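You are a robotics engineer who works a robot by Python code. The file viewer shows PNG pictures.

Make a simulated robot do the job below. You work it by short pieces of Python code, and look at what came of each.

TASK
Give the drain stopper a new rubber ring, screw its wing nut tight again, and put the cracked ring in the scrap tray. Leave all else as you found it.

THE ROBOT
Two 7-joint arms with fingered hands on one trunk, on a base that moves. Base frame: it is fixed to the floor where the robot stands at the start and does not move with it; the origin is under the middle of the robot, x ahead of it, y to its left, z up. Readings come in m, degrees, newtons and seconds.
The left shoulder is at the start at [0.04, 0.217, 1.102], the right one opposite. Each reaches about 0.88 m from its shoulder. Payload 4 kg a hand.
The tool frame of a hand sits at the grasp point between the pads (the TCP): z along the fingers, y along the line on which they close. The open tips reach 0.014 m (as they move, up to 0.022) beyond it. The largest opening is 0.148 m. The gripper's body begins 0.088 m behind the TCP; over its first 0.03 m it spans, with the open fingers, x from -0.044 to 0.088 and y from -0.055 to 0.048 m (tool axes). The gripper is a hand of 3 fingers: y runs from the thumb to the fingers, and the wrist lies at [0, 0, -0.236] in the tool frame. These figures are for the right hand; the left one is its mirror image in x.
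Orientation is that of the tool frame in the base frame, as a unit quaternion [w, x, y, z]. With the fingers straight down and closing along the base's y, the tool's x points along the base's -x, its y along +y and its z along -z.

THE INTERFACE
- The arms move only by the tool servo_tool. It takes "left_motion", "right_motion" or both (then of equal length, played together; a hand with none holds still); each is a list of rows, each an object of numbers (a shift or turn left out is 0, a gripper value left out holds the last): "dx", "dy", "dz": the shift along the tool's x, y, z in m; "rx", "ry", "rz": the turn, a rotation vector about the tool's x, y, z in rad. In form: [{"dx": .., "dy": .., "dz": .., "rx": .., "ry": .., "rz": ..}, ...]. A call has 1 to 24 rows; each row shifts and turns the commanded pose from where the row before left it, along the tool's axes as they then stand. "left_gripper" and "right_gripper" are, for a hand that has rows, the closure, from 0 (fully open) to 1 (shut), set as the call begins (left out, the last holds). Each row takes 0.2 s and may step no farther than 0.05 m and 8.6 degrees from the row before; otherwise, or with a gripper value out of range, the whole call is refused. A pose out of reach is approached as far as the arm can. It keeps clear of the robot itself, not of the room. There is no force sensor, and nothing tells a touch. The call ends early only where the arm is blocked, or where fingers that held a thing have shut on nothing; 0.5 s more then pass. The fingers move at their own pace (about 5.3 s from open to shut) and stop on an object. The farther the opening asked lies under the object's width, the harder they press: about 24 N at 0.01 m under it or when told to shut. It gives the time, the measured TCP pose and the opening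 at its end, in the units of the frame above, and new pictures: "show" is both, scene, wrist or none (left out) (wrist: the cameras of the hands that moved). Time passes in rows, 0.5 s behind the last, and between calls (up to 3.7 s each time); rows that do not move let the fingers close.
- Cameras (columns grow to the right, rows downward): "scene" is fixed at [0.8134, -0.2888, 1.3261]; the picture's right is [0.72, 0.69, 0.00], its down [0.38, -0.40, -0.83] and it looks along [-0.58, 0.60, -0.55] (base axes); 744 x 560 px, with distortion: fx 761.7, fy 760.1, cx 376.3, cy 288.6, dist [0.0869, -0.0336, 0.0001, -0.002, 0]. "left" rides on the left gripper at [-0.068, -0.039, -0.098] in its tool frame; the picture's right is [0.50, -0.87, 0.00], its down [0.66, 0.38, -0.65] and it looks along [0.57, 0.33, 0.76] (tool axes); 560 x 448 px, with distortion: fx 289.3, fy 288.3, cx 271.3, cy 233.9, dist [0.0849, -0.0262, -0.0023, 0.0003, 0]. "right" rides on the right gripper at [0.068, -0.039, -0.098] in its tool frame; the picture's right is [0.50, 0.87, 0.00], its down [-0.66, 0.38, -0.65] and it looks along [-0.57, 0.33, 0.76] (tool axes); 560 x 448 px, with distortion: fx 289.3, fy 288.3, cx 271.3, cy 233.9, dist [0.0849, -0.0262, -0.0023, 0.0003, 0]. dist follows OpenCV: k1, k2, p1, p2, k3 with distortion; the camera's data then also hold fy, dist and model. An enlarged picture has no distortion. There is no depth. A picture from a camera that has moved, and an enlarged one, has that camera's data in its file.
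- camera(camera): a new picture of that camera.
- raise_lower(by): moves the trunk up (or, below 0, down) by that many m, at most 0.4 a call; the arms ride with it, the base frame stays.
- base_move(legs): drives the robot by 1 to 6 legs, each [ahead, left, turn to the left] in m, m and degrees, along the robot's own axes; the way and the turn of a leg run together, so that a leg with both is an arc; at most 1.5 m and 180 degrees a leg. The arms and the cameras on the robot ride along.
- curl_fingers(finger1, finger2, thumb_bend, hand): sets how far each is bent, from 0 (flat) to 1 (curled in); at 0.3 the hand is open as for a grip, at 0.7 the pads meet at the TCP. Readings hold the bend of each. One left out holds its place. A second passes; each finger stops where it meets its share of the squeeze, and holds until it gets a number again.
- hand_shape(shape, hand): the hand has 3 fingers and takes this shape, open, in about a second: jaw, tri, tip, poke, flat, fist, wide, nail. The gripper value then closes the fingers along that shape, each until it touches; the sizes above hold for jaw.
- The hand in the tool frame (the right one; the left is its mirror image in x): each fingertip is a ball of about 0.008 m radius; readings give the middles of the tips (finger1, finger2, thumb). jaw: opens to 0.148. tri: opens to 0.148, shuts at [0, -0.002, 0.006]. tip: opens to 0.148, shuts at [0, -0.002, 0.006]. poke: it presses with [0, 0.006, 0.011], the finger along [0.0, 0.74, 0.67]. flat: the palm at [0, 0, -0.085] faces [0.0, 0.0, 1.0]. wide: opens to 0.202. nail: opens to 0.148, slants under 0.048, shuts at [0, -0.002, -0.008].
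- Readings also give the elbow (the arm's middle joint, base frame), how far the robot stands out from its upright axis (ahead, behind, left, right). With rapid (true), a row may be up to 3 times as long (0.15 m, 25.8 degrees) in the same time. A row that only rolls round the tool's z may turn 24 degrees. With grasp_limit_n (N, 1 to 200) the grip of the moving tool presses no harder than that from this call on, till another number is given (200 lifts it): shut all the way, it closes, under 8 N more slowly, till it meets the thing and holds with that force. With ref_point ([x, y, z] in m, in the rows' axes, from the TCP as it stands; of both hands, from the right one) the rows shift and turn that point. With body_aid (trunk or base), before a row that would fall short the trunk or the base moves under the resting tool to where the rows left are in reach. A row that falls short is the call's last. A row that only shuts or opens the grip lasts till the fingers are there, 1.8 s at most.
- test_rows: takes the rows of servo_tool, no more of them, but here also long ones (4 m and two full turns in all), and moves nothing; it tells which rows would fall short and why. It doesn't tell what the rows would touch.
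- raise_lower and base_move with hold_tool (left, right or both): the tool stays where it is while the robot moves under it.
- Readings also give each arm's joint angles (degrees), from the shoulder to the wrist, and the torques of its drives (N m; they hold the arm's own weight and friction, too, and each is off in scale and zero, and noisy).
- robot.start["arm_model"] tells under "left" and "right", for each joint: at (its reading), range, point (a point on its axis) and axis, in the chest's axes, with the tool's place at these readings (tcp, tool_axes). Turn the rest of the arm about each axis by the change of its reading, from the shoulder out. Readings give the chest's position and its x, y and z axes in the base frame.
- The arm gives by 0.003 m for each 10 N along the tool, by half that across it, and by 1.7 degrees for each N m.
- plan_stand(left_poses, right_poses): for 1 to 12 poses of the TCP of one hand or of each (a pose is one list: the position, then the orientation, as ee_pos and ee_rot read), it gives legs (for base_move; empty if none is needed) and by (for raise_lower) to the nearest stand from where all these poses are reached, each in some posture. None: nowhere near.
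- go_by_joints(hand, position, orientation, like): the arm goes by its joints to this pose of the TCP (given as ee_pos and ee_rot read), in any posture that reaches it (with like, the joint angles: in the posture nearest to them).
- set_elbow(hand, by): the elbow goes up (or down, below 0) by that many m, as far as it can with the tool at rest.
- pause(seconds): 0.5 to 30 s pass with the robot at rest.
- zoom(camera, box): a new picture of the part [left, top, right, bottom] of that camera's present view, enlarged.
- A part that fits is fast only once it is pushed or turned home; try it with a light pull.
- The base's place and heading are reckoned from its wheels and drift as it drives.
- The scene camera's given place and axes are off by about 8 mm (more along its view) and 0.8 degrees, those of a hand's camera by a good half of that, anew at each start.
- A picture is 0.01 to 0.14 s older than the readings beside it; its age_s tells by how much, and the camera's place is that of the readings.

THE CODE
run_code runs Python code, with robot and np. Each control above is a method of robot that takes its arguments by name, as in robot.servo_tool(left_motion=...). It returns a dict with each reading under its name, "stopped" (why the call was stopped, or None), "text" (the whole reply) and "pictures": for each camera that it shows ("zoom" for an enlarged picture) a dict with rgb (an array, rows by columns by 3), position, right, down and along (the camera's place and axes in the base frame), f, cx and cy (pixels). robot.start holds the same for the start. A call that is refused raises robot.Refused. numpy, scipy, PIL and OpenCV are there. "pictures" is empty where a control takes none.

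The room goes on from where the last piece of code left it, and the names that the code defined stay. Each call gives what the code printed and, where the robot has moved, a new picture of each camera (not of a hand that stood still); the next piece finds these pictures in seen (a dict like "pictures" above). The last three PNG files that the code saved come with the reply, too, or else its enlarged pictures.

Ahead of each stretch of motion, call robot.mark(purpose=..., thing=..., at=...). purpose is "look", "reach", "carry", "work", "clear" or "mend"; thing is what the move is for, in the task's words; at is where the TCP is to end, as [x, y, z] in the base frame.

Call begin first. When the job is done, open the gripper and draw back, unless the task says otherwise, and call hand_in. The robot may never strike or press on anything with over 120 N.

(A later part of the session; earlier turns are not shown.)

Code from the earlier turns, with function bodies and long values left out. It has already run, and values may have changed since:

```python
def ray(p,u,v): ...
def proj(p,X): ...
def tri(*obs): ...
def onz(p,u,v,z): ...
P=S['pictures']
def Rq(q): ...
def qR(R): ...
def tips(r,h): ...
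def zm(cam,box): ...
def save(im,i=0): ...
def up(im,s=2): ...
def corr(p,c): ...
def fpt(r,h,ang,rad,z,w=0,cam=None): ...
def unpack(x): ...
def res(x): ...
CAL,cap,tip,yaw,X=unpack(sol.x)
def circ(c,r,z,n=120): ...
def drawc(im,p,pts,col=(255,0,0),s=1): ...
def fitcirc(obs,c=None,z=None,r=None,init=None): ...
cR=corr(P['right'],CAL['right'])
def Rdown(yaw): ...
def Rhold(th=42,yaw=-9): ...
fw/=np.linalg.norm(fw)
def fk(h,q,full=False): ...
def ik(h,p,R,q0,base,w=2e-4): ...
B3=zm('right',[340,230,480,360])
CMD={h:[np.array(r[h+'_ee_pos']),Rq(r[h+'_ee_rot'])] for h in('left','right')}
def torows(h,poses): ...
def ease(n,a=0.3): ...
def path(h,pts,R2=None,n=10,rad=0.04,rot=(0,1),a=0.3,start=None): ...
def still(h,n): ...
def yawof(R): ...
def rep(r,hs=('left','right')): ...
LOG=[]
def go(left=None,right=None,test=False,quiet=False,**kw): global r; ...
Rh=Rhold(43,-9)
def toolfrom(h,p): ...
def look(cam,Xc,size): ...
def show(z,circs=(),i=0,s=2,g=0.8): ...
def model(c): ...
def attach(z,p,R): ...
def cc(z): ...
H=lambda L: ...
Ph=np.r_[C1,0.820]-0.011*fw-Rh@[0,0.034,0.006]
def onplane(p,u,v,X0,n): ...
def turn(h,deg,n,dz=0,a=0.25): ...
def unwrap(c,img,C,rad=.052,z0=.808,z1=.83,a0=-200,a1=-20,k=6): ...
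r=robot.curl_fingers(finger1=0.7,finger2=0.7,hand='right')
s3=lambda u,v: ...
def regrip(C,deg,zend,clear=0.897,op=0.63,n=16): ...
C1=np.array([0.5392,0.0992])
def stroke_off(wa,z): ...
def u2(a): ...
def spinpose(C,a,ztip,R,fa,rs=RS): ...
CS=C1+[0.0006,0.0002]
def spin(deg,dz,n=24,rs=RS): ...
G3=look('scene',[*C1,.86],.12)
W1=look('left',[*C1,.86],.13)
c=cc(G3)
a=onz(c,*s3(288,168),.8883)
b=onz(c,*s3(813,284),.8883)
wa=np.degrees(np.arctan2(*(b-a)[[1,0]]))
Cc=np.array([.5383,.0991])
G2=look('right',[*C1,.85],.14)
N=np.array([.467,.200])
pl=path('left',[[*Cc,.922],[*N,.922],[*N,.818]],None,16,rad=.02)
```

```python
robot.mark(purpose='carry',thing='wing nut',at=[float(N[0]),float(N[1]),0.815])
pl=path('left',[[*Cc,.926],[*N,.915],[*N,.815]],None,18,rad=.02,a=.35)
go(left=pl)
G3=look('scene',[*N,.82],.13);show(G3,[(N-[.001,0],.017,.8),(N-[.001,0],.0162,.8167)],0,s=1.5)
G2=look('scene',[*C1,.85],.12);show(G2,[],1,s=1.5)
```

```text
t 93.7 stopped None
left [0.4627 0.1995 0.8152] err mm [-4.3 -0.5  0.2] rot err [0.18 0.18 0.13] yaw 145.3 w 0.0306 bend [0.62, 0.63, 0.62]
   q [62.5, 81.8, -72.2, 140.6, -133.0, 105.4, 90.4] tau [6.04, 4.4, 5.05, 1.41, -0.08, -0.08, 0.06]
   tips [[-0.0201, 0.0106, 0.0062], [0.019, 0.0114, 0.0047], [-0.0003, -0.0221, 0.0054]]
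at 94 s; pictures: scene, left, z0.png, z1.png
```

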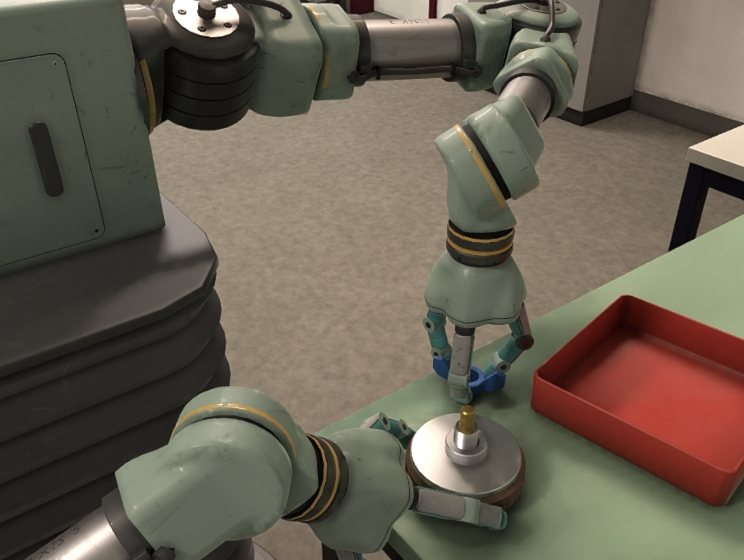

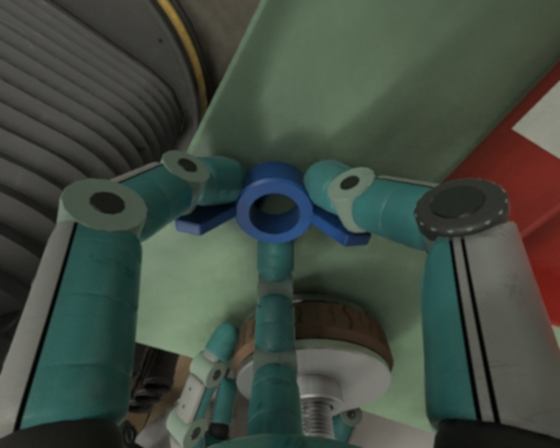

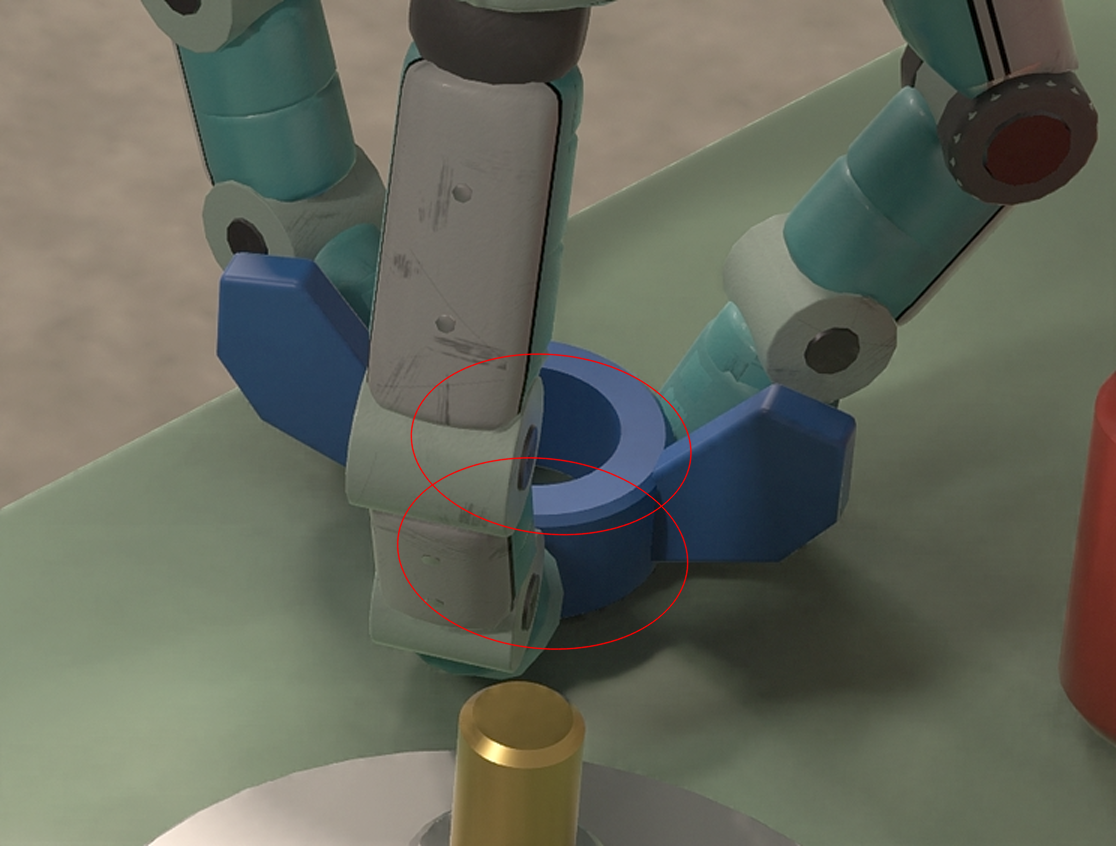

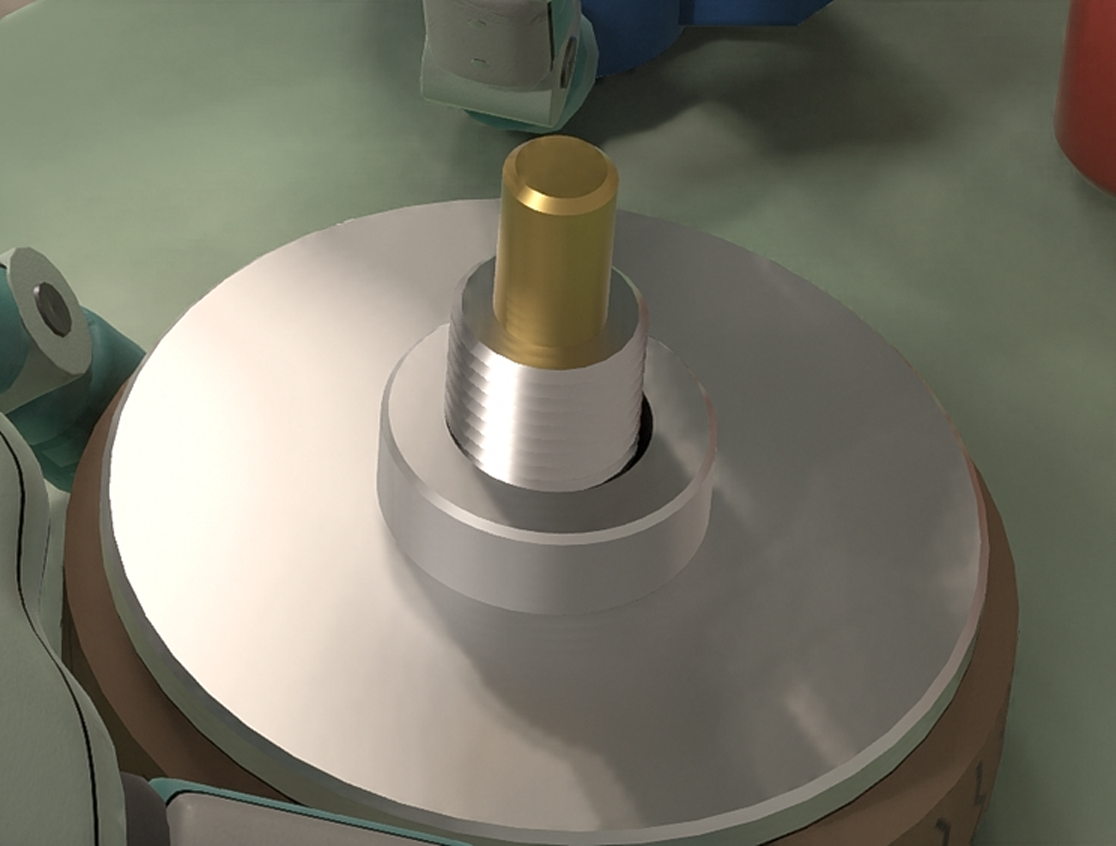

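```python
c=cc(G2);Cs=onz(c,*s3(561,168),.885)[:2];print('stud by scene',Cs, 'collar',fitcirc([(c,[s3(388,412),s3(710,430),s3(550,533)])],z=.8484))
go(left=path('left',[[*N,.8137]],None,1),quiet=True)
NUT=dict(p=CMD['left'][0].copy(),R=CMD['left'][1].copy())
robot.mark(purpose='clear',thing='wing nut',at=[float(N[0]),float(N[1]),0.86])
go(left=still('left',3),left_gripper=0.65)
robot.mark(purpose='reach',thing='top plate of the drain stopper',at=[float(Cc[0]),float(Cc[1]),0.851])
go(left=path('left',[[*N,.915],[*Cc,.915],[*Cc,.854]],None,16,rad=.025,a=.35))
G2=look('right',[*C1,.845],.12);show(G2,[],1,s=1.5)
W1=look('left',[*C1,.85],.13);show(W1,[],0,s=1.5)
```

```text
stud by scene [0.5367 0.0996] collar (array([0.5366, 0.1009]), np.float64(0.0172), 0.8484, np.float64(0.0))
t 96.6 stopped None
left [0.4631 0.2011 0.815 ] err mm [-3.9  1.1  1.3] rot err [-0.08  0.14 -0.01] yaw 145.2 w 0.0524 bend [0.56, 0.56, 0.56]
   q [62.4, 81.9, -72.2, 140.6, -133.0, 105.2, 90.4] tau [6.24, 5.15, 4.75, 1.47, 0.19, -0.12, -0.03]
   tips [[-0.0288, 0.017, 0.0063], [0.0284, 0.0169, 0.0063], [-0.0005, -0.0336, 0.006]]
t 100.2 stopped None
left [0.5373 0.0984 0.8536] err mm [-1.  -0.7 -0.4] rot err [-0.04  0.25 -0.01] yaw 145.2 w 0.0526 bend [0.56, 0.55, 0.56]
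   q [73.5, 58.6, -70.8, 129.4, -136.4, 123.4, 91.5] tau [11.56, 2.21, 5.88, 1.41, -0.08, -0.1, 0.09]
   tips [[-0.0297, 0.017, 0.0059], [0.0299, 0.0179, 0.0059], [-0.0005, -0.0336, 0.006]]
at 100 s; pictures: scene, left, z1.png, z0.png
```

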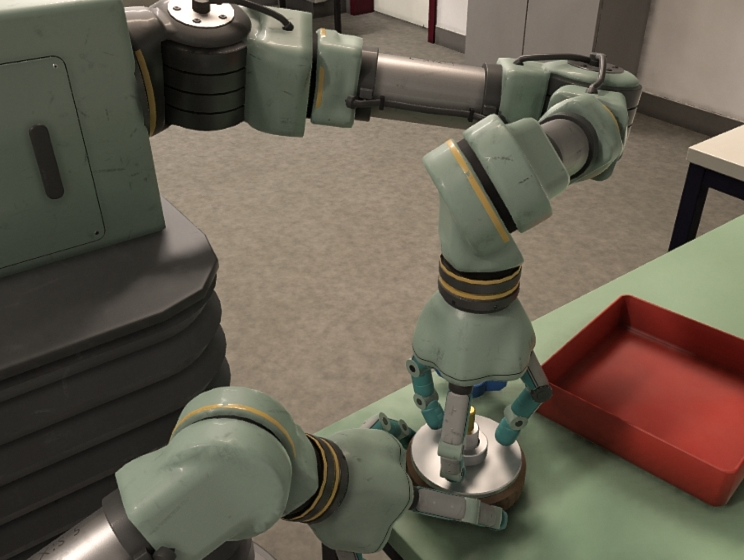

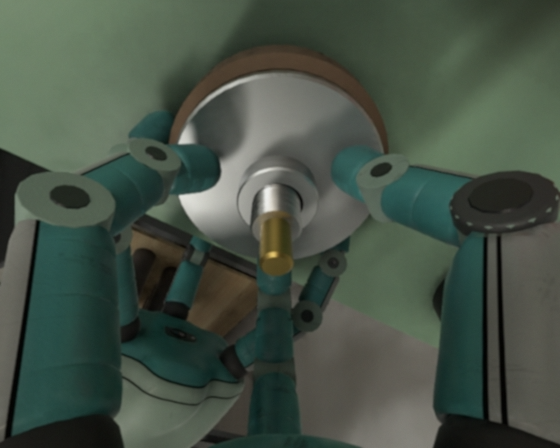

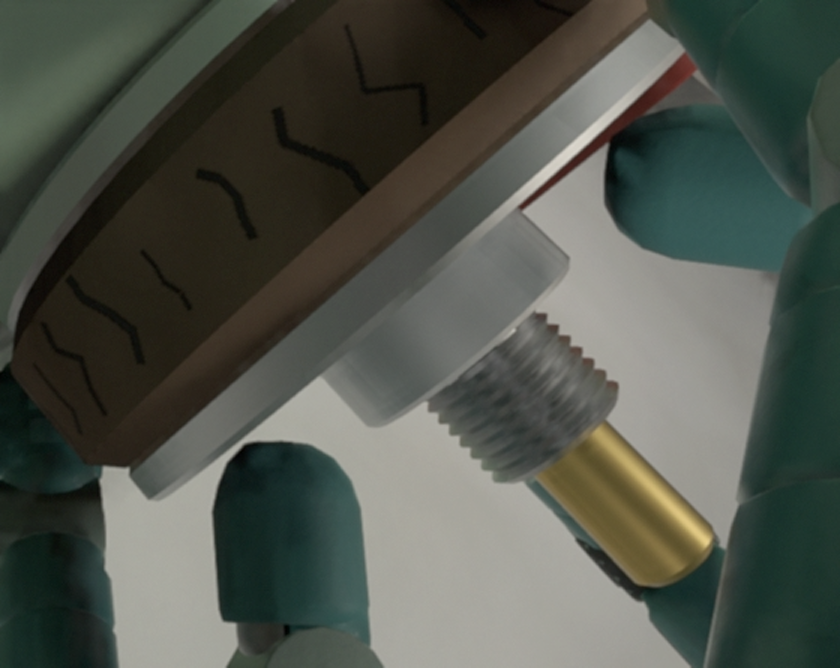

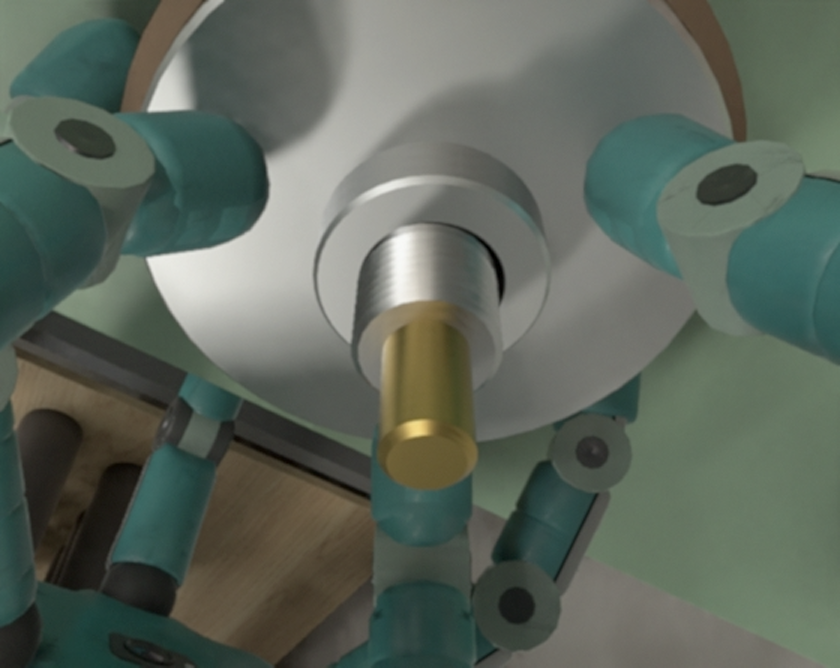

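```python
Cc=np.array([.5383,.0994])
go(left=path('left',[[*Cc,.8508]],None,1),quiet=True)
go(left=still('left',5),left_gripper=0.87,grasp_limit_n=12)
robot.mark(purpose='carry',thing='top plate of the drain stopper',at=[0.645,0.152,0.82])
go(left=path('left',[[*Cc,.866]],None,4));rep(r,['right'])
G2=look('right',[*C1,.845],.15);show(G2,[],1,s=1.5)
```

```text
t 102.8 stopped None
left [0.5373 0.0999 0.8496] err mm [-1.   0.5 -1.2] rot err [0.03 0.11 0.13] yaw 145.3 w 0.0345 bend [0.62, 0.62, 0.61]
   q [73.0, 58.7, -70.9, 129.4, -136.8, 122.9, 91.6] tau [10.9, 1.63, 5.38, 1.73, 0.29, 0.2, 0.02]
   tips [[-0.0205, 0.0125, 0.0043], [0.0203, 0.0111, 0.0053], [0.0003, -0.0242, 0.0049]]
t 104.1 stopped None
left [0.5375 0.099  0.8658] err mm [-0.8 -0.4 -0.2] rot err [0.07 0.22 0.13] yaw 145.3 w 0.0348 bend [0.62, 0.63, 0.61]
   q [75.4, 58.4, -70.4, 129.3, -135.4, 125.1, 90.8] tau [13.08, 1.14, 6.33, 0.86, 0.01, 0.03, 0.02]
   tips [[-0.022, 0.0114, 0.0043], [0.0183, 0.011, 0.0052], [0.0003, -0.0242, 0.0049]]
t 104.1 stopped None
right [0.533  0.0605 0.7974] err mm [ 0.2 -0.7  0.2] rot err [0.06 0.03 0.01] yaw -9.0 w 0.1077 bend [0.41, 0.42, 0.32]
   q [52.6, 3.4, -72.0, 101.8, -142.2, 73.4, 154.1] tau [15.65, -3.59, 5.95, 2.6, 0.03, -0.01, 0.18]
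   tips [[0.0551, 0.0276, 0.0074], [-0.0528, 0.0271, 0.0089], [0.0005, -0.0817, 0.0062]]
at 104 s; pictures: scene, left, z1.png
```

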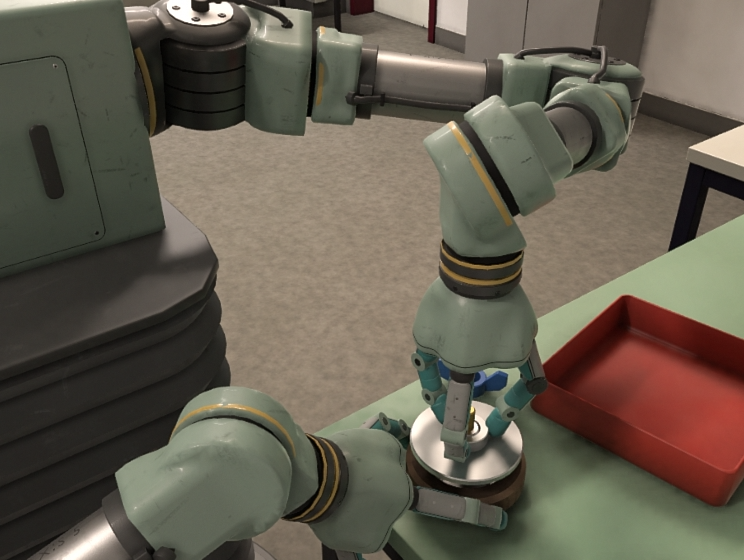

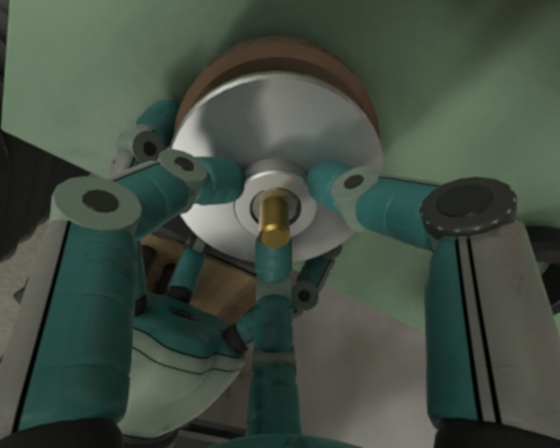

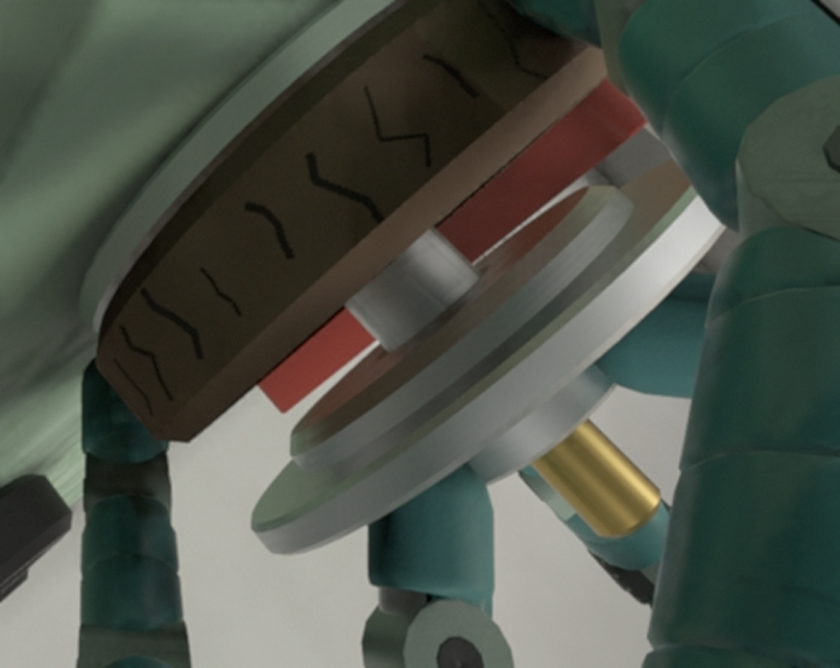

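```python
c=cc(G2);Cr=np.array([.5385,.0993])
print('spigot',[onplane(c,*s3(*uv),np.r_[Cr,0],(np.r_[Cr,0]-c['position'])*[1,1,0]) for uv in[(294,430),(590,186),(255,515),(272,552),(165,440),(187,440),(632,514)]])
robot.mark(purpose='clear',thing='drain stopper',at=[float(v) for v in Ph-0.09*fw])
r=robot.curl_fingers(finger1=0.3,finger2=0.3,hand='right');rep(r,['right'])
Q=np.array([.647,.152])
robot.mark(purpose='carry',thing='top plate of the drain stopper',at=[float(Q[0]),float(Q[1]),0.824])
Pback=Ph-0.095*fw+[0,0,.005]
go(left=path('left',[[*Cc,.935],[*Q,.925],[*Q,.829]],None,19,rad=.02,a=.35),right=path('right',[Pback],None,10)+[(Pback,Rh)]*9)
G2=look('right',[*Q,.81],.15);show(G2,[(Q,.035,.8)],1,s=1.5)
G3=look('scene',[*C1,.835],.14);show(G3,[],2,s=1.5)
```

```text
spigot [array([0.565 , 0.0813, 0.8413]), array([0.5103, 0.1185, 0.8424]), array([0.5783, 0.0722, 0.8482]), array([0.58  , 0.0711, 0.855 ]), array([0.582 , 0.0697, 0.8273]), array([0.5792, 0.0716, 0.8301]), array([0.5376, 0.0999, 0.8847])]
t 105.5 stopped None
right [0.5332 0.0598 0.7975] err mm [ 0.4 -1.4  0.3] rot err [-0.09  0.04  0.01] yaw -9.0 w 0.1265 bend [0.3, 0.31, 0.31]
   q [52.6, 3.3, -72.1, 101.7, -142.3, 73.5, 154.2] tau [16.24, -4.4, 7.11, 3.74, 0.1, -0.41, 0.2]
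   tips [[0.0713, 0.0403, 0.006], [-0.07, 0.0398, 0.0072], [0.0005, -0.0817, 0.0062]]
t 108.6 stopped stopped in row 10 (right hand): the arm was blocked; the commanded pose is now the measured one
left [0.5692 0.1162 0.9304] err mm [-77.8 -35.8 101.4] rot err [-0.04  0.25  0.13] yaw 145.3 w 0.0342 bend [0.62, 0.63, 0.61]
   q [86.2, 58.8, -71.2, 121.1, -131.4, 131.4, 80.1] tau [12.97, 0.18, 6.8, 0.19, 0.08, -0.08, -0.01]
   tips [[-0.0207, 0.0104, 0.0052], [0.019, 0.0119, 0.0048], [0.0003, -0.0242, 0.0049]]
right [0.5173 0.01   0.8106] err mm [-0.6 42.6  6.4] rot err [0.42 0.01 1.14] yaw -7.9 w 0.1265 bend [0.3, 0.3, 0.3]
   q [52.8, 11.4, -70.3, 110.7, -139.1, 75.0, 153.3] tau [16.66, -3.19, 6.78, 2.97, 0.06, -0.32, 0.22]
   tips [[0.0713, 0.0403, 0.006], [-0.0696, 0.041, 0.0066], [0.0005, -0.0817, 0.0062]]
time_s: 108.6
left_ee_pos: [0.5692, 0.1162, 0.9304]
left_ee_rot: [0.001, 0.955, -0.298, -0.002]
left_grip_width: 0.0342
left_shape: jaw
left_bend: [0.62, 0.63, 0.61]
left_fingertips: [[-0.0207, 0.0104, 0.0052], [0.019, 0.0119, 0.0048], [0.0003, -0.0242, 0.0049]]
left_joint angles: [86.2, 58.8, -71.2, 121.1, -131.4, 131.4, 80.1]
left_joint torques: [12.97, 0.18, 6.8, 0.19, 0.08, -0.08, -0.01]
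left_elbow: [0.4552, 0.3644, 1.0995]
right_ee_pos: [0.5173, 0.01, 0.8106]
right_ee_rot: [0.027, 0.063, 0.913, 0.401]
right_grip_width: 0.1265
right_shape: fingers
right_bend: [0.3, 0.3, 0.3]
right_fingertips: [[0.0713, 0.0403, 0.006], [-0.0696, 0.041, 0.0066], [0.0005, -0.0817, 0.0062]]
right_joint angles: [52.8, 11.4, -70.3, 110.7, -139.1, 75.0, 153.3]
right_joint torques: [16.66, -3.19, 6.78, 2.97, 0.06, -0.32, 0.22]
right_elbow: [0.4056, -0.412, 0.8921]
left joints allow a turn about the tool's z of: [260.0, -110.0]
right joints allow a turn about the tool's z of: [50.0, -360.0]
trunk travel left (down, up): [-0.272, 0.234]
robot x, y, heading: [0.1155, -0.0989, -9.9]
stands out: [0.466, 0.276, 0.587, 0.326]
chest position: [0.1241, -0.0999, 1.1004]
chest axes: [[0.985, -0.1722, -0.005], [0.1722, 0.9851, -0.0009], [0.0051, 0.0001, 1.0]]
stopped in row 10 (right hand): the arm was blocked; the commanded pose is now the measured one
Traceback (most recent call last):
  File "code42", line 9, in <module>
    go(left=path('left',[[*Cc,.935],[*Q,.925],[*Q,.829]],None,19,rad=.02,a=.35),right=path('right',[Pback],None,10)+[(Pback,Rh)]*9)
    ~~^^^^^^^^^^^^^^^^^^^^^^^^^^^^^^^^^^^^^^^^^^^^^^^^^^^^^^^^^^^^^^^^^^^^^^^^^^^^^^^^^^^^^^^^^^^^^^^^^^^^^^^^^^^^^^^^^^^^^^^^^^^^^
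  File "code13", line 42, in go
    if r['stopped']: print(r['text']); raise RuntimeError('stopped')
                                       ^^^^^^^^^^^^^^^^^^^^^^^^^^^^^
RuntimeError: stopped
at 109 s; pictures: scene, right, left
```

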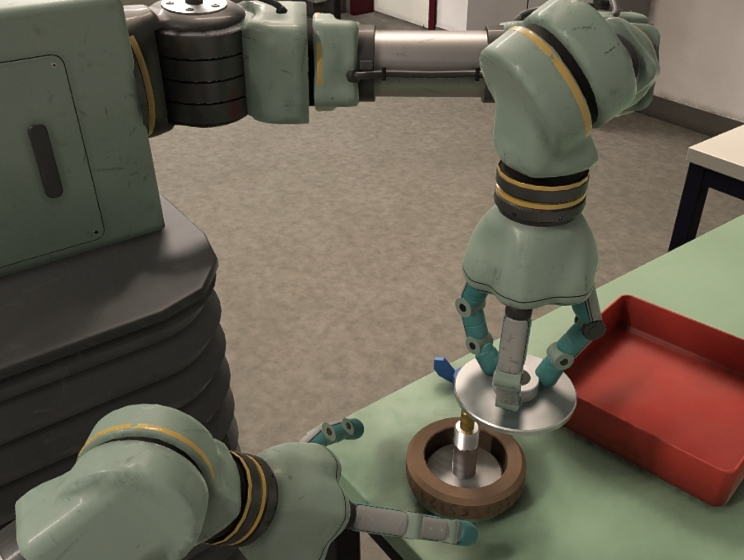

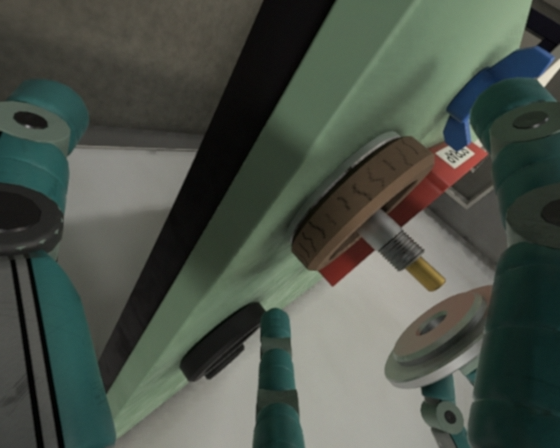

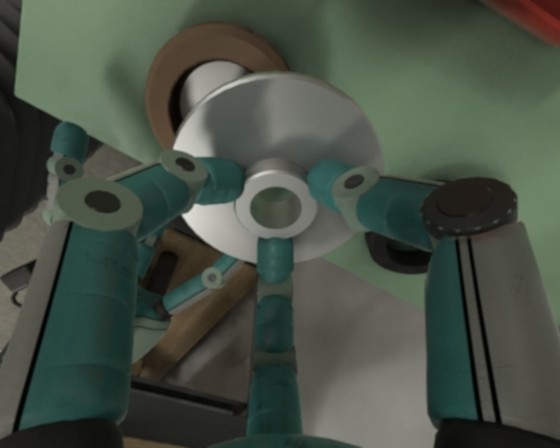

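```python
rb=r
for h in('left','right'): CMD[h]=[np.array(r[h+'_ee_pos']),Rq(r[h+'_ee_rot'])]
K1=zm('left',[0,160,360,448]);K1['cam']='left';show(K1,[],0,s=2.2,g=.5)
K2=zm('right',[0,0,560,448]);K2['cam']='right';show(K2,[],1,s=1.6,g=.5)
pa=corr(dict(P['right'],position=B3['position'],right=B3['right'],down=B3['down'],along=B3['along']),CAL['right'])
print('foot',onz(pa,140,72,0.03),onz(cR,60,38,0.03),tri((pa,140,68),(cR,60,36)))
for z in(.1,.2,.4,.6,.8): print(z,onz(pa,103,80,z),onz(pa,112,0,z),onz(pa,127,0,z))
print(r['right_elbow'],LOG[0][0]['right_elbow'],LOG[1][0]['right_elbow'])
```

```text
foot [ 0.8622 -0.6019  0.03  ] [ 0.8568 -0.5961  0.03  ] (array([ 0.8613, -0.6101,  0.0007]), [np.float64(0.002), np.float64(0.002)])
0.1 [ 0.9047 -0.6897  0.1   ] [ 0.6847 -0.6596  0.1   ] [ 0.67   -0.6214  0.1   ]
0.2 [ 0.8645 -0.6502  0.2   ] [ 0.6653 -0.6229  0.2   ] [ 0.6519 -0.5883  0.2   ]
0.4 [ 0.784  -0.5711  0.4   ] [ 0.6263 -0.5495  0.4   ] [ 0.6157 -0.5221  0.4   ]
0.6 [ 0.7036 -0.492   0.6   ] [ 0.5873 -0.476   0.6   ] [ 0.5795 -0.4559  0.6   ]
0.8 [ 0.6231 -0.4129  0.8   ] [ 0.5484 -0.4026  0.8   ] [ 0.5433 -0.3896  0.8   ]
[0.4056, -0.412, 0.8921] [0.4053, -0.4049, 0.8948] [0.4116, -0.3635, 0.8882]
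at 109 s; pictures: z0.png, z1.png
```

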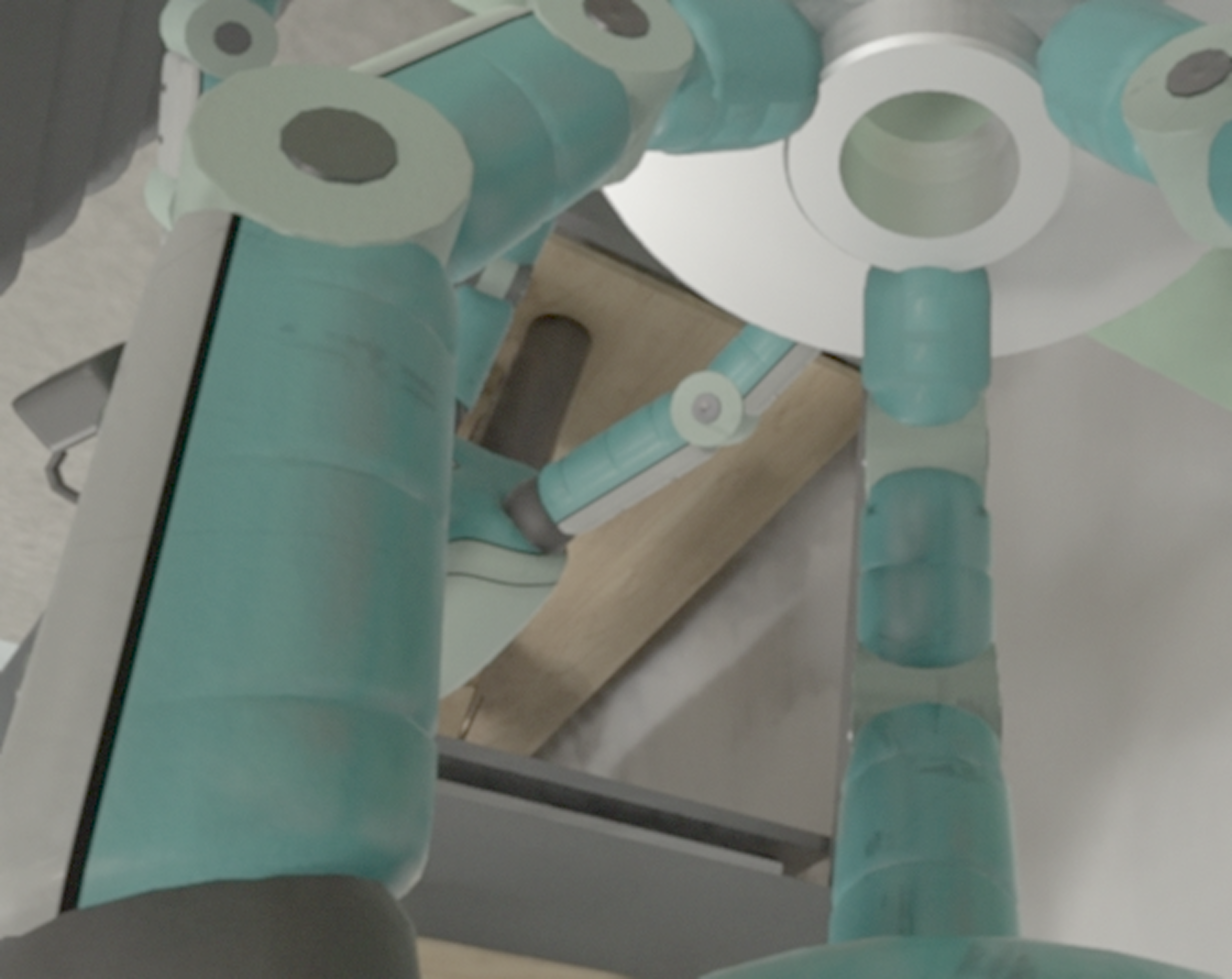

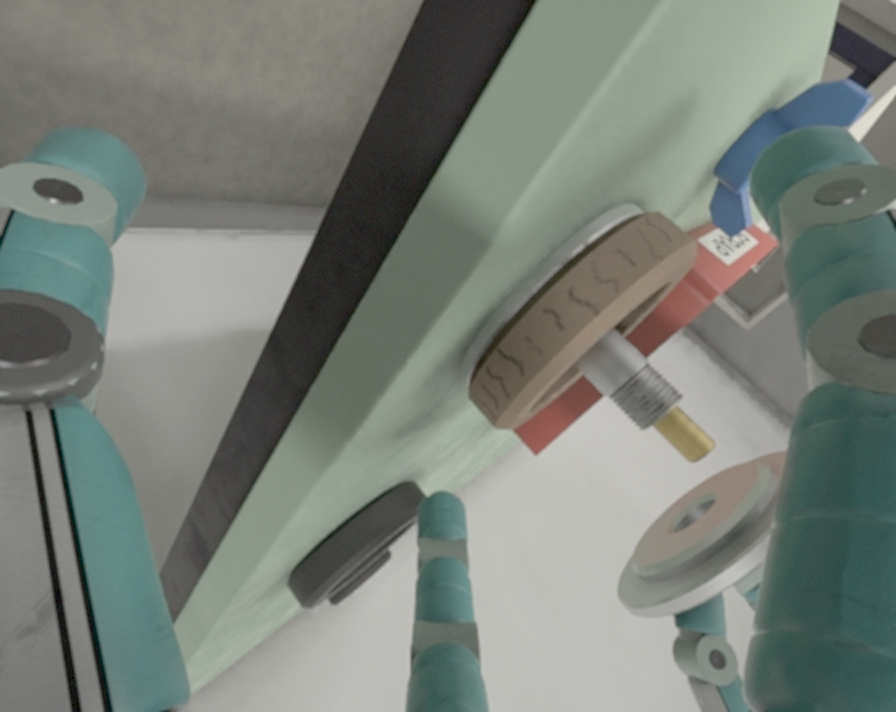

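```python
c=cc(K1)
for z in(.8,.83,.86): print(z,onz(c,430/2.2,938/2.2,z),onz(c,750/2.2,975/2.2,z))
Q=np.array([.651,.156]);RP=Rdown(145.2)
robot.mark(purpose='carry',thing='top plate of the drain stopper',at=[float(Q[0]),float(Q[1]),0.824])
go(left=path('left',[[*Q,.925],[*Q,.826]],RP,14,rad=.04,a=.35));rep(r,['right'])
G2=look('scene',[*Q,.815],.15);show(G2,[(Q,.047,.8105)],1,s=1.5)
G3=look('scene',[*C1,.835],.14);show(G3,[],2,s=1.5)
```

```text
0.8 [ 0.584  -0.7523  0.8   ] [ 0.826  -0.7359  0.8   ]
0.83 [ 0.5777 -0.63    0.83  ] [ 0.7881 -0.6158  0.83  ]
0.86 [ 0.5714 -0.5077  0.86  ] [ 0.7502 -0.4956  0.86  ]
t 111.8 stopped None
left [0.6513 0.1569 0.8267] err mm [0.3 0.9 0.7] rot err [-0.04  0.25  0.14] yaw 145.3 w 0.0341 bend [0.62, 0.63, 0.61]
   q [74.8, 57.8, -75.1, 102.3, -135.6, 114.8, 70.5] tau [14.27, 1.55, 7.19, 1.54, -0.12, -0.1, 0.06]
   tips [[-0.0199, 0.0118, 0.0053], [0.019, 0.0119, 0.0048], [0.0003, -0.0242, 0.0049]]
t 111.8 stopped None
right [0.5177 0.0103 0.8115] err mm [0.4 0.3 0.9] rot err [-0.06 -0.15  0.07] yaw -7.7 w 0.1265 bend [0.3, 0.3, 0.3]
   q [52.8, 11.4, -70.3, 110.8, -139.3, 75.0, 153.4] tau [16.09, -2.9, 7.06, 3.14, 0.11, -0.42, 0.17]
   tips [[0.0713, 0.0403, 0.006], [-0.0696, 0.041, 0.0066], [0.0005, -0.0817, 0.0062]]
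at 112 s; pictures: scene, left, z1.png, z2.png
```

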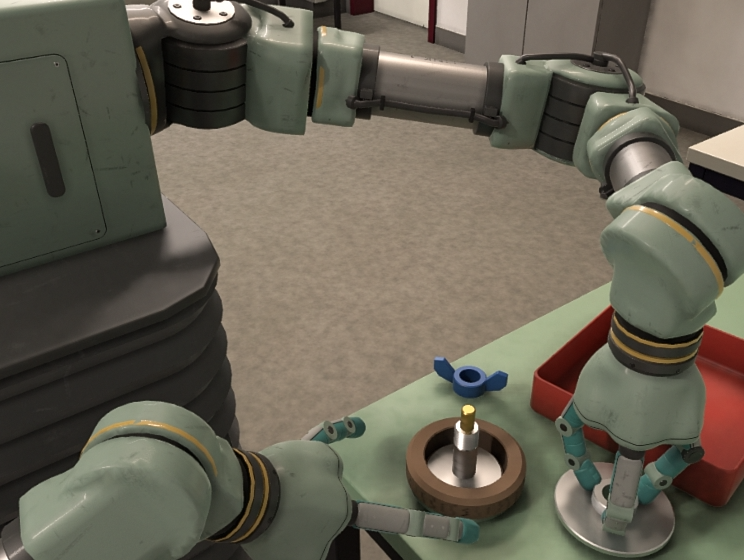

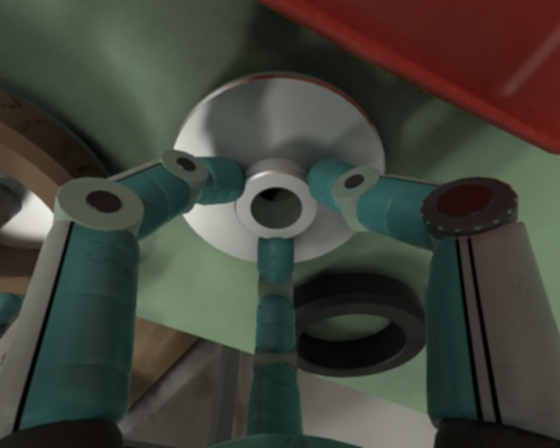

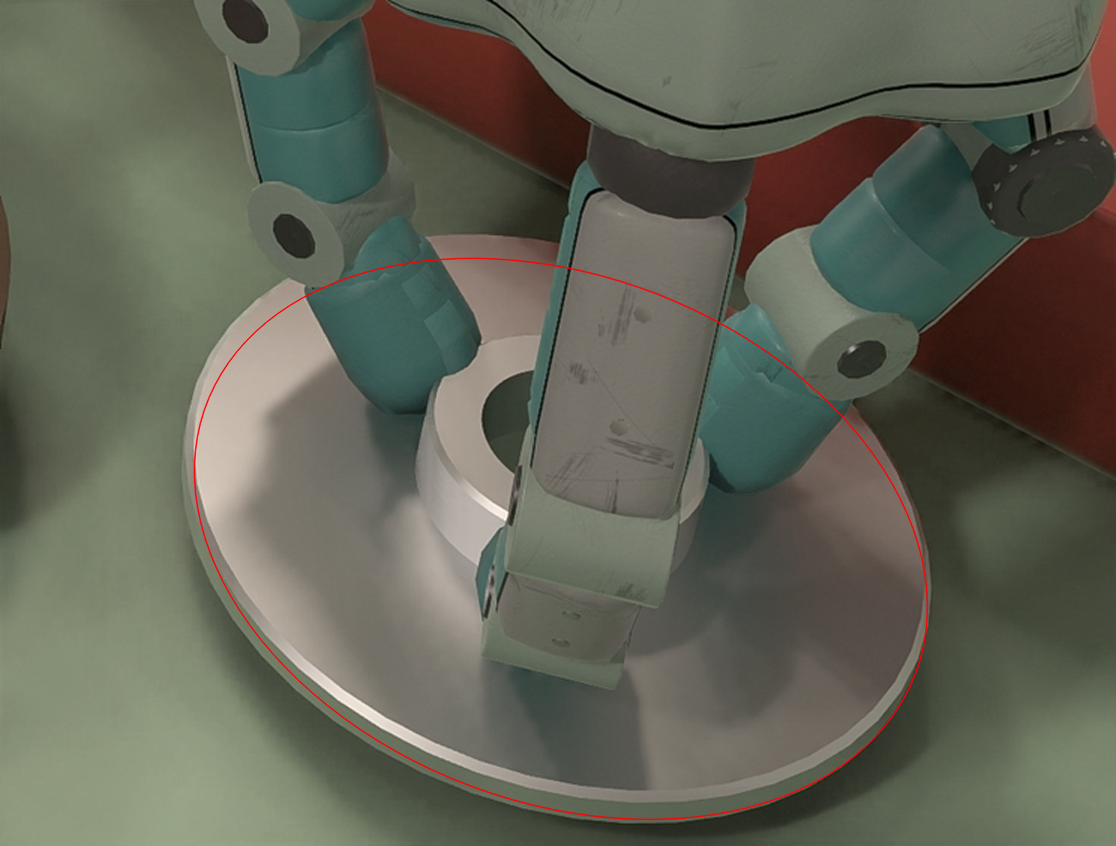

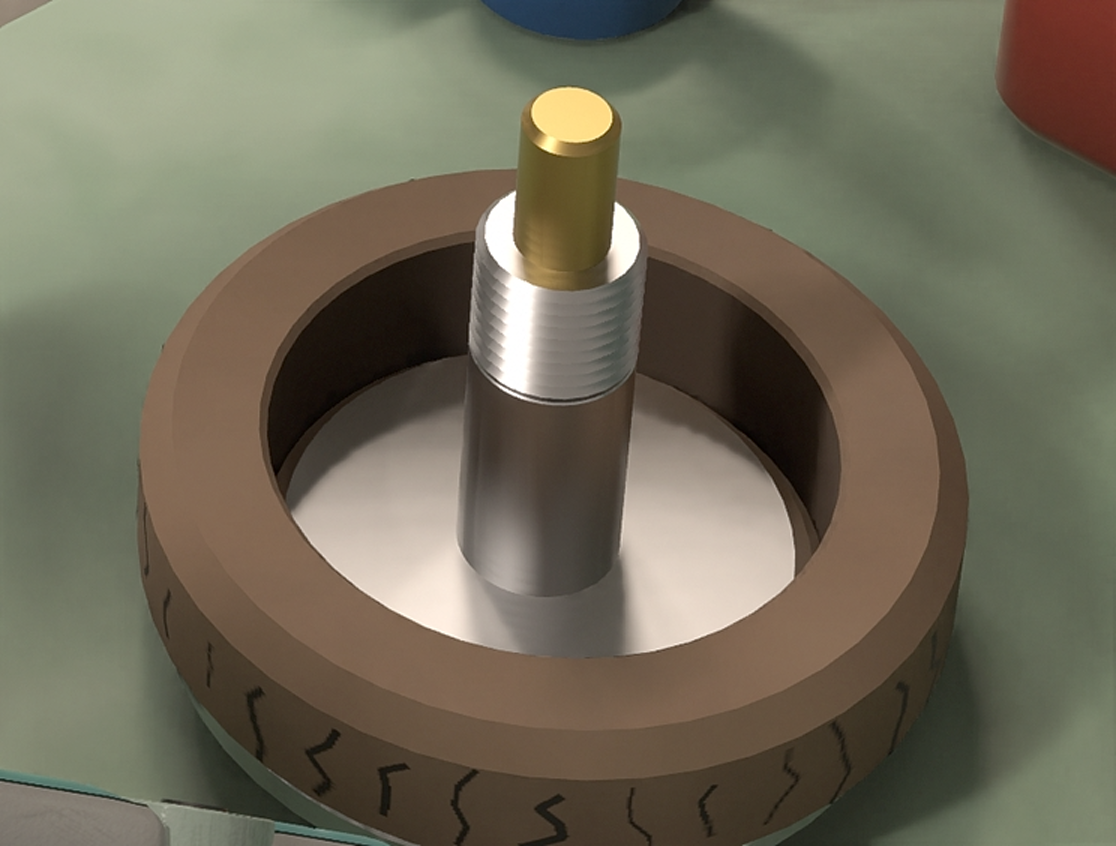

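```python
c=cc(G3);Cs=onz(c,*s3(572,114),.885)[:2];print('stud',Cs)
print('ring top outer',fitcirc([(c,[s3(175,420),s3(938,490),s3(560,730),s3(480,170)])],z=.831))
print('ring top inner',fitcirc([(c,[s3(268,430),s3(839,470),s3(460,244)])],z=.830))
print('spigot top',fitcirc([(c,[s3(796,560),s3(450,356),s3(290,490),s3(700,402)])],c=Cs,init=[0,0,.033,.81]),'stem',fitcirc([(c,[s3(540,596)])],c=Cs,r=.0102,init=[0,0,.033,.81]))
go(left=path('left',[[*Q,.8236]],None,1))
PLATE=dict(p=CMD['left'][0].copy(),R=CMD['left'][1].copy())
C2=Cs+[.0003,-.0005]
robot.mark(purpose='reach',thing='cracked ring',at=[float(C2[0]),float(C2[1]),0.825])
go(left=still('left',3)+path('left',[[*Q,.915],[*C2,.92],[*C2,.855]],Rdown(93),17,rad=.03,rot=(.15,.85)),left_gripper=0.135)
W1=look('left',[*C2,.83],.22);show(W1,[(r['left_ee_pos'],.047,.831),(r['left_ee_pos'],.005,.885)],0,s=1.5)
```

```text
stud [0.5369 0.1002]
ring top outer (array([0.5373, 0.1011]), np.float64(0.0478), 0.831, np.float64(0.0002))
ring top inner (array([0.5371, 0.1011]), np.float64(0.0357), 0.83, np.float64(0.0))
spigot top (array([0.5369, 0.1002]), np.float64(0.0323), np.float64(0.8137), np.float64(0.0001)) stem (array([0.5369, 0.1002]), 0.0102, np.float64(0.813), np.float64(0.0))
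t 112.2 stopped None
left [0.6513 0.157  0.8265] err mm [0.3 1.  2.9] rot err [0.03 0.11 0.14] yaw 145.3 w 0.0341 bend [0.62, 0.63, 0.61]
   q [74.7, 57.8, -75.0, 102.4, -135.6, 114.6, 70.5] tau [12.48, 2.65, 5.97, 1.39, -0.08, -0.02, 0.02]
   tips [[-0.0199, 0.0118, 0.0053], [0.019, 0.0119, 0.0048], [0.0003, -0.0242, 0.0049]]
t 118.1 stopped None
left [0.5356 0.0989 0.8562] err mm [-1.6 -0.8  1.2] rot err [-0.01  0.32  0.24] yaw 93.2 w 0.1304 bend [0.35, 0.35, 0.35]
   q [80.8, 59.3, -80.0, 129.6, -131.0, 116.2, 44.1] tau [11.69, 1.11, 5.94, 0.86, -0.05, -0.13, 0.0]
   tips [[-0.0622, 0.0363, 0.0063], [0.0632, 0.0355, 0.0056], [-0.0004, -0.0715, 0.007]]
at 118 s; pictures: scene, left, z0.png
```

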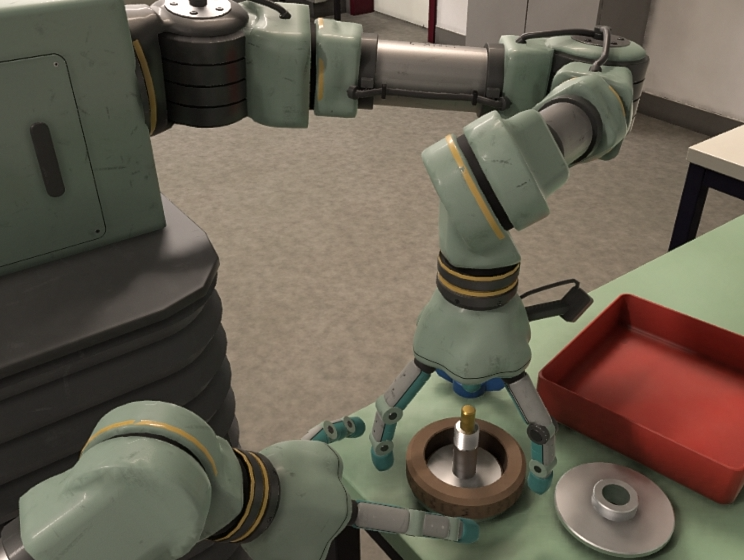

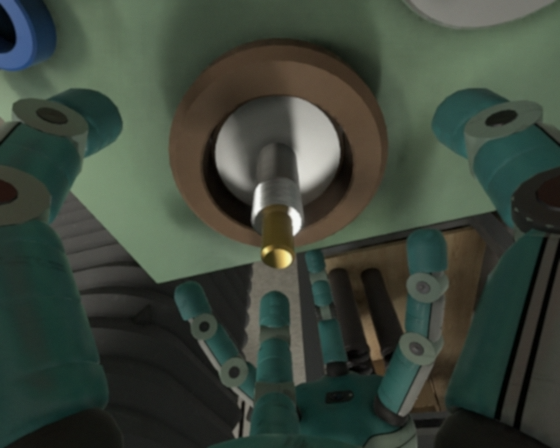

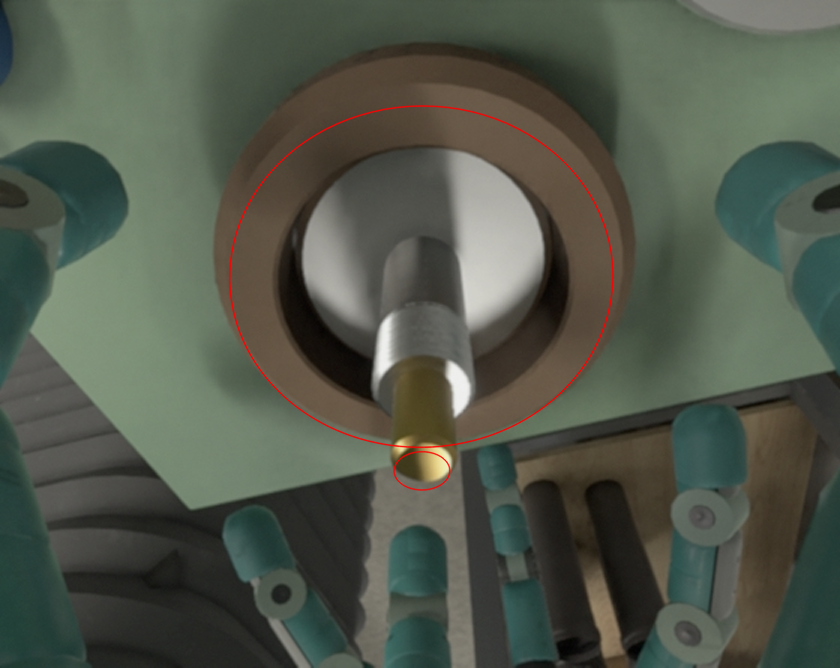

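```python
c=cc(W1)
f1=fitcirc([(c,[s3(425,146),s3(279,275),s3(570,272),s3(330,380),s3(520,378)])],z=.8305);print(f1,onz(c,*s3(424,463),.885),r['left_ee_pos'])
Cg=CMD['left'][0][:2]+(f1[0]-np.array(r['left_ee_pos'][:2]))*0.7;print(Cg)
go(left=path('left',[[*Cg,.8235]],None,4),quiet=True)
go(left=still('left',7),left_gripper=0.40,grasp_limit_n=12)
robot.mark(purpose='carry',thing='cracked ring',at=[0.612,0.308,0.825])
go(left=path('left',[[*Cg,.84]],None,4))
G2=look('right',[*C2,.825],.16);show(G2,[],1,s=1.5)
```

```text
(array([0.538 , 0.1014]), np.float64(0.0358), 0.8305, np.float64(0.0003)) [0.5369 0.1005 0.885 ] [0.5356, 0.0989, 0.8562]
[0.5389 0.1014]
t 121.7 stopped None
left [0.5367 0.101  0.8245] err mm [-2.2 -0.4  1. ] rot err [-0.    0.16  0.24] yaw 93.2 w 0.0974 bend [0.45, 0.43, 0.44]
   q [76.6, 59.7, -81.3, 128.9, -133.8, 112.3, 44.8] tau [11.9, 1.21, 6.06, 0.73, -0.34, -0.24, 0.03]
   tips [[-0.0483, 0.0272, 0.0062], [0.0504, 0.0287, 0.0059], [0.0003, -0.0584, 0.0064]]
t 123.0 stopped None
left [0.5376 0.102  0.8398] err mm [-1.3  0.6 -0.2] rot err [-0.01  0.32  0.24] yaw 93.2 w 0.0974 bend [0.45, 0.43, 0.44]
   q [78.7, 59.8, -80.6, 129.1, -132.3, 114.3, 44.1] tau [13.08, 0.85, 6.74, 1.38, 0.06, 0.05, 0.02]
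   tips [[-0.0483, 0.0272, 0.0062], [0.0504, 0.0287, 0.0059], [0.0003, -0.0584, 0.0064]]
at 123 s; pictures: scene, left, z1.png
```

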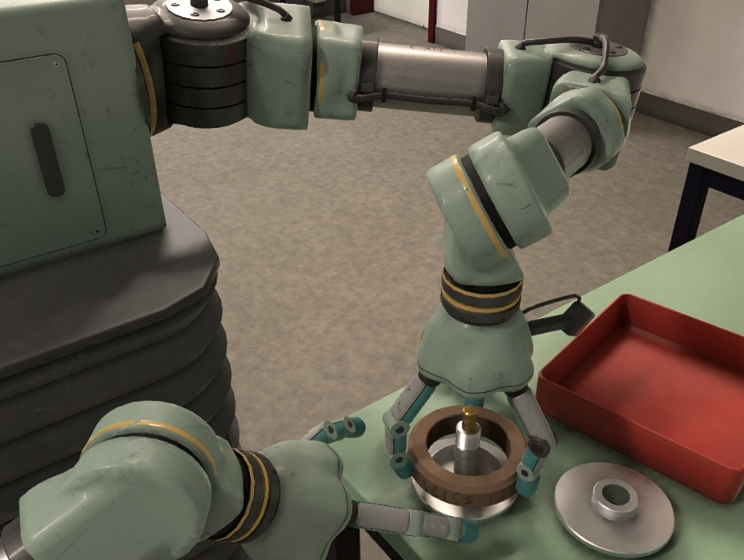

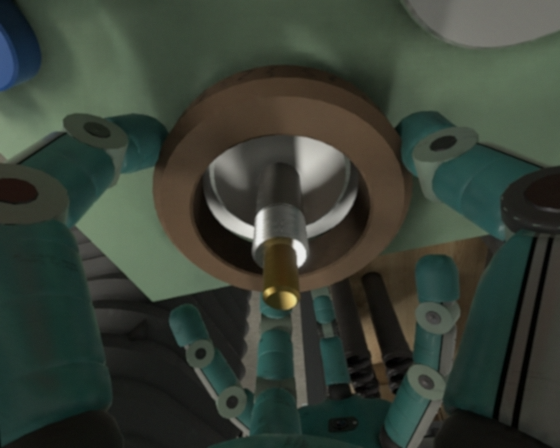

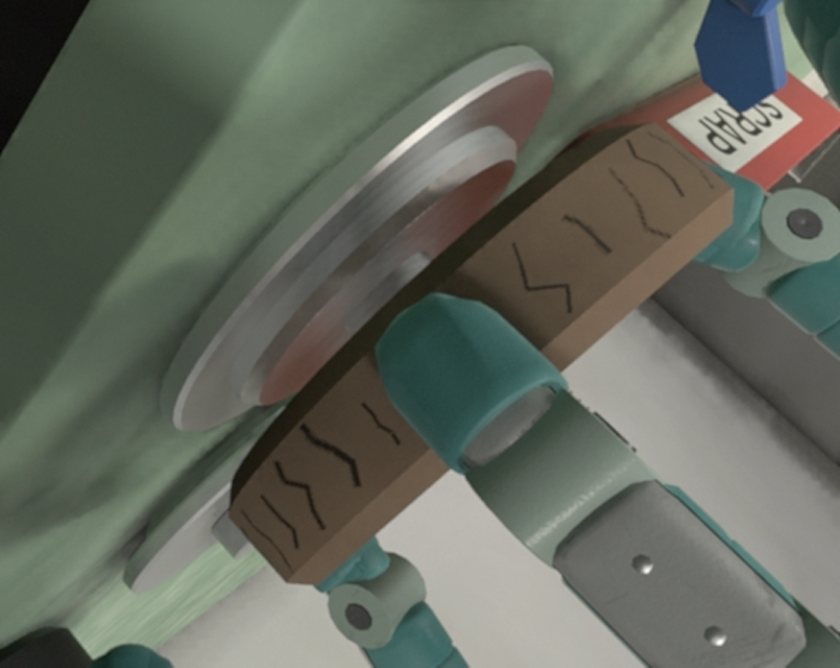

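```python
TR=np.array([.611,.305])
go(left=path('left',[[*Cg,.93],[*TR,.915],[*TR,.8215]],Rdown(75),22,rad=.03,rot=(.2,.8),a=.3))
G3=look('scene',[*TR,.83],.24);show(G3,[],1,s=1.5)
```

```text
t 127.7 stopped None
left [0.6112 0.3065 0.8232] err mm [0.2 1.5 1.7] rot err [-0.07  0.09  0.05] yaw 75.0 w 0.0973 bend [0.45, 0.43, 0.44]
   q [81.9, 77.8, -87.6, 101.5, -124.8, 102.4, -13.1] tau [9.97, 0.87, 7.09, 0.78, -0.03, -0.13, 0.09]
   tips [[-0.0483, 0.0272, 0.0062], [0.0504, 0.0287, 0.0059], [0.0003, -0.0584, 0.0064]]
at 128 s; pictures: scene, left, z1.png
```

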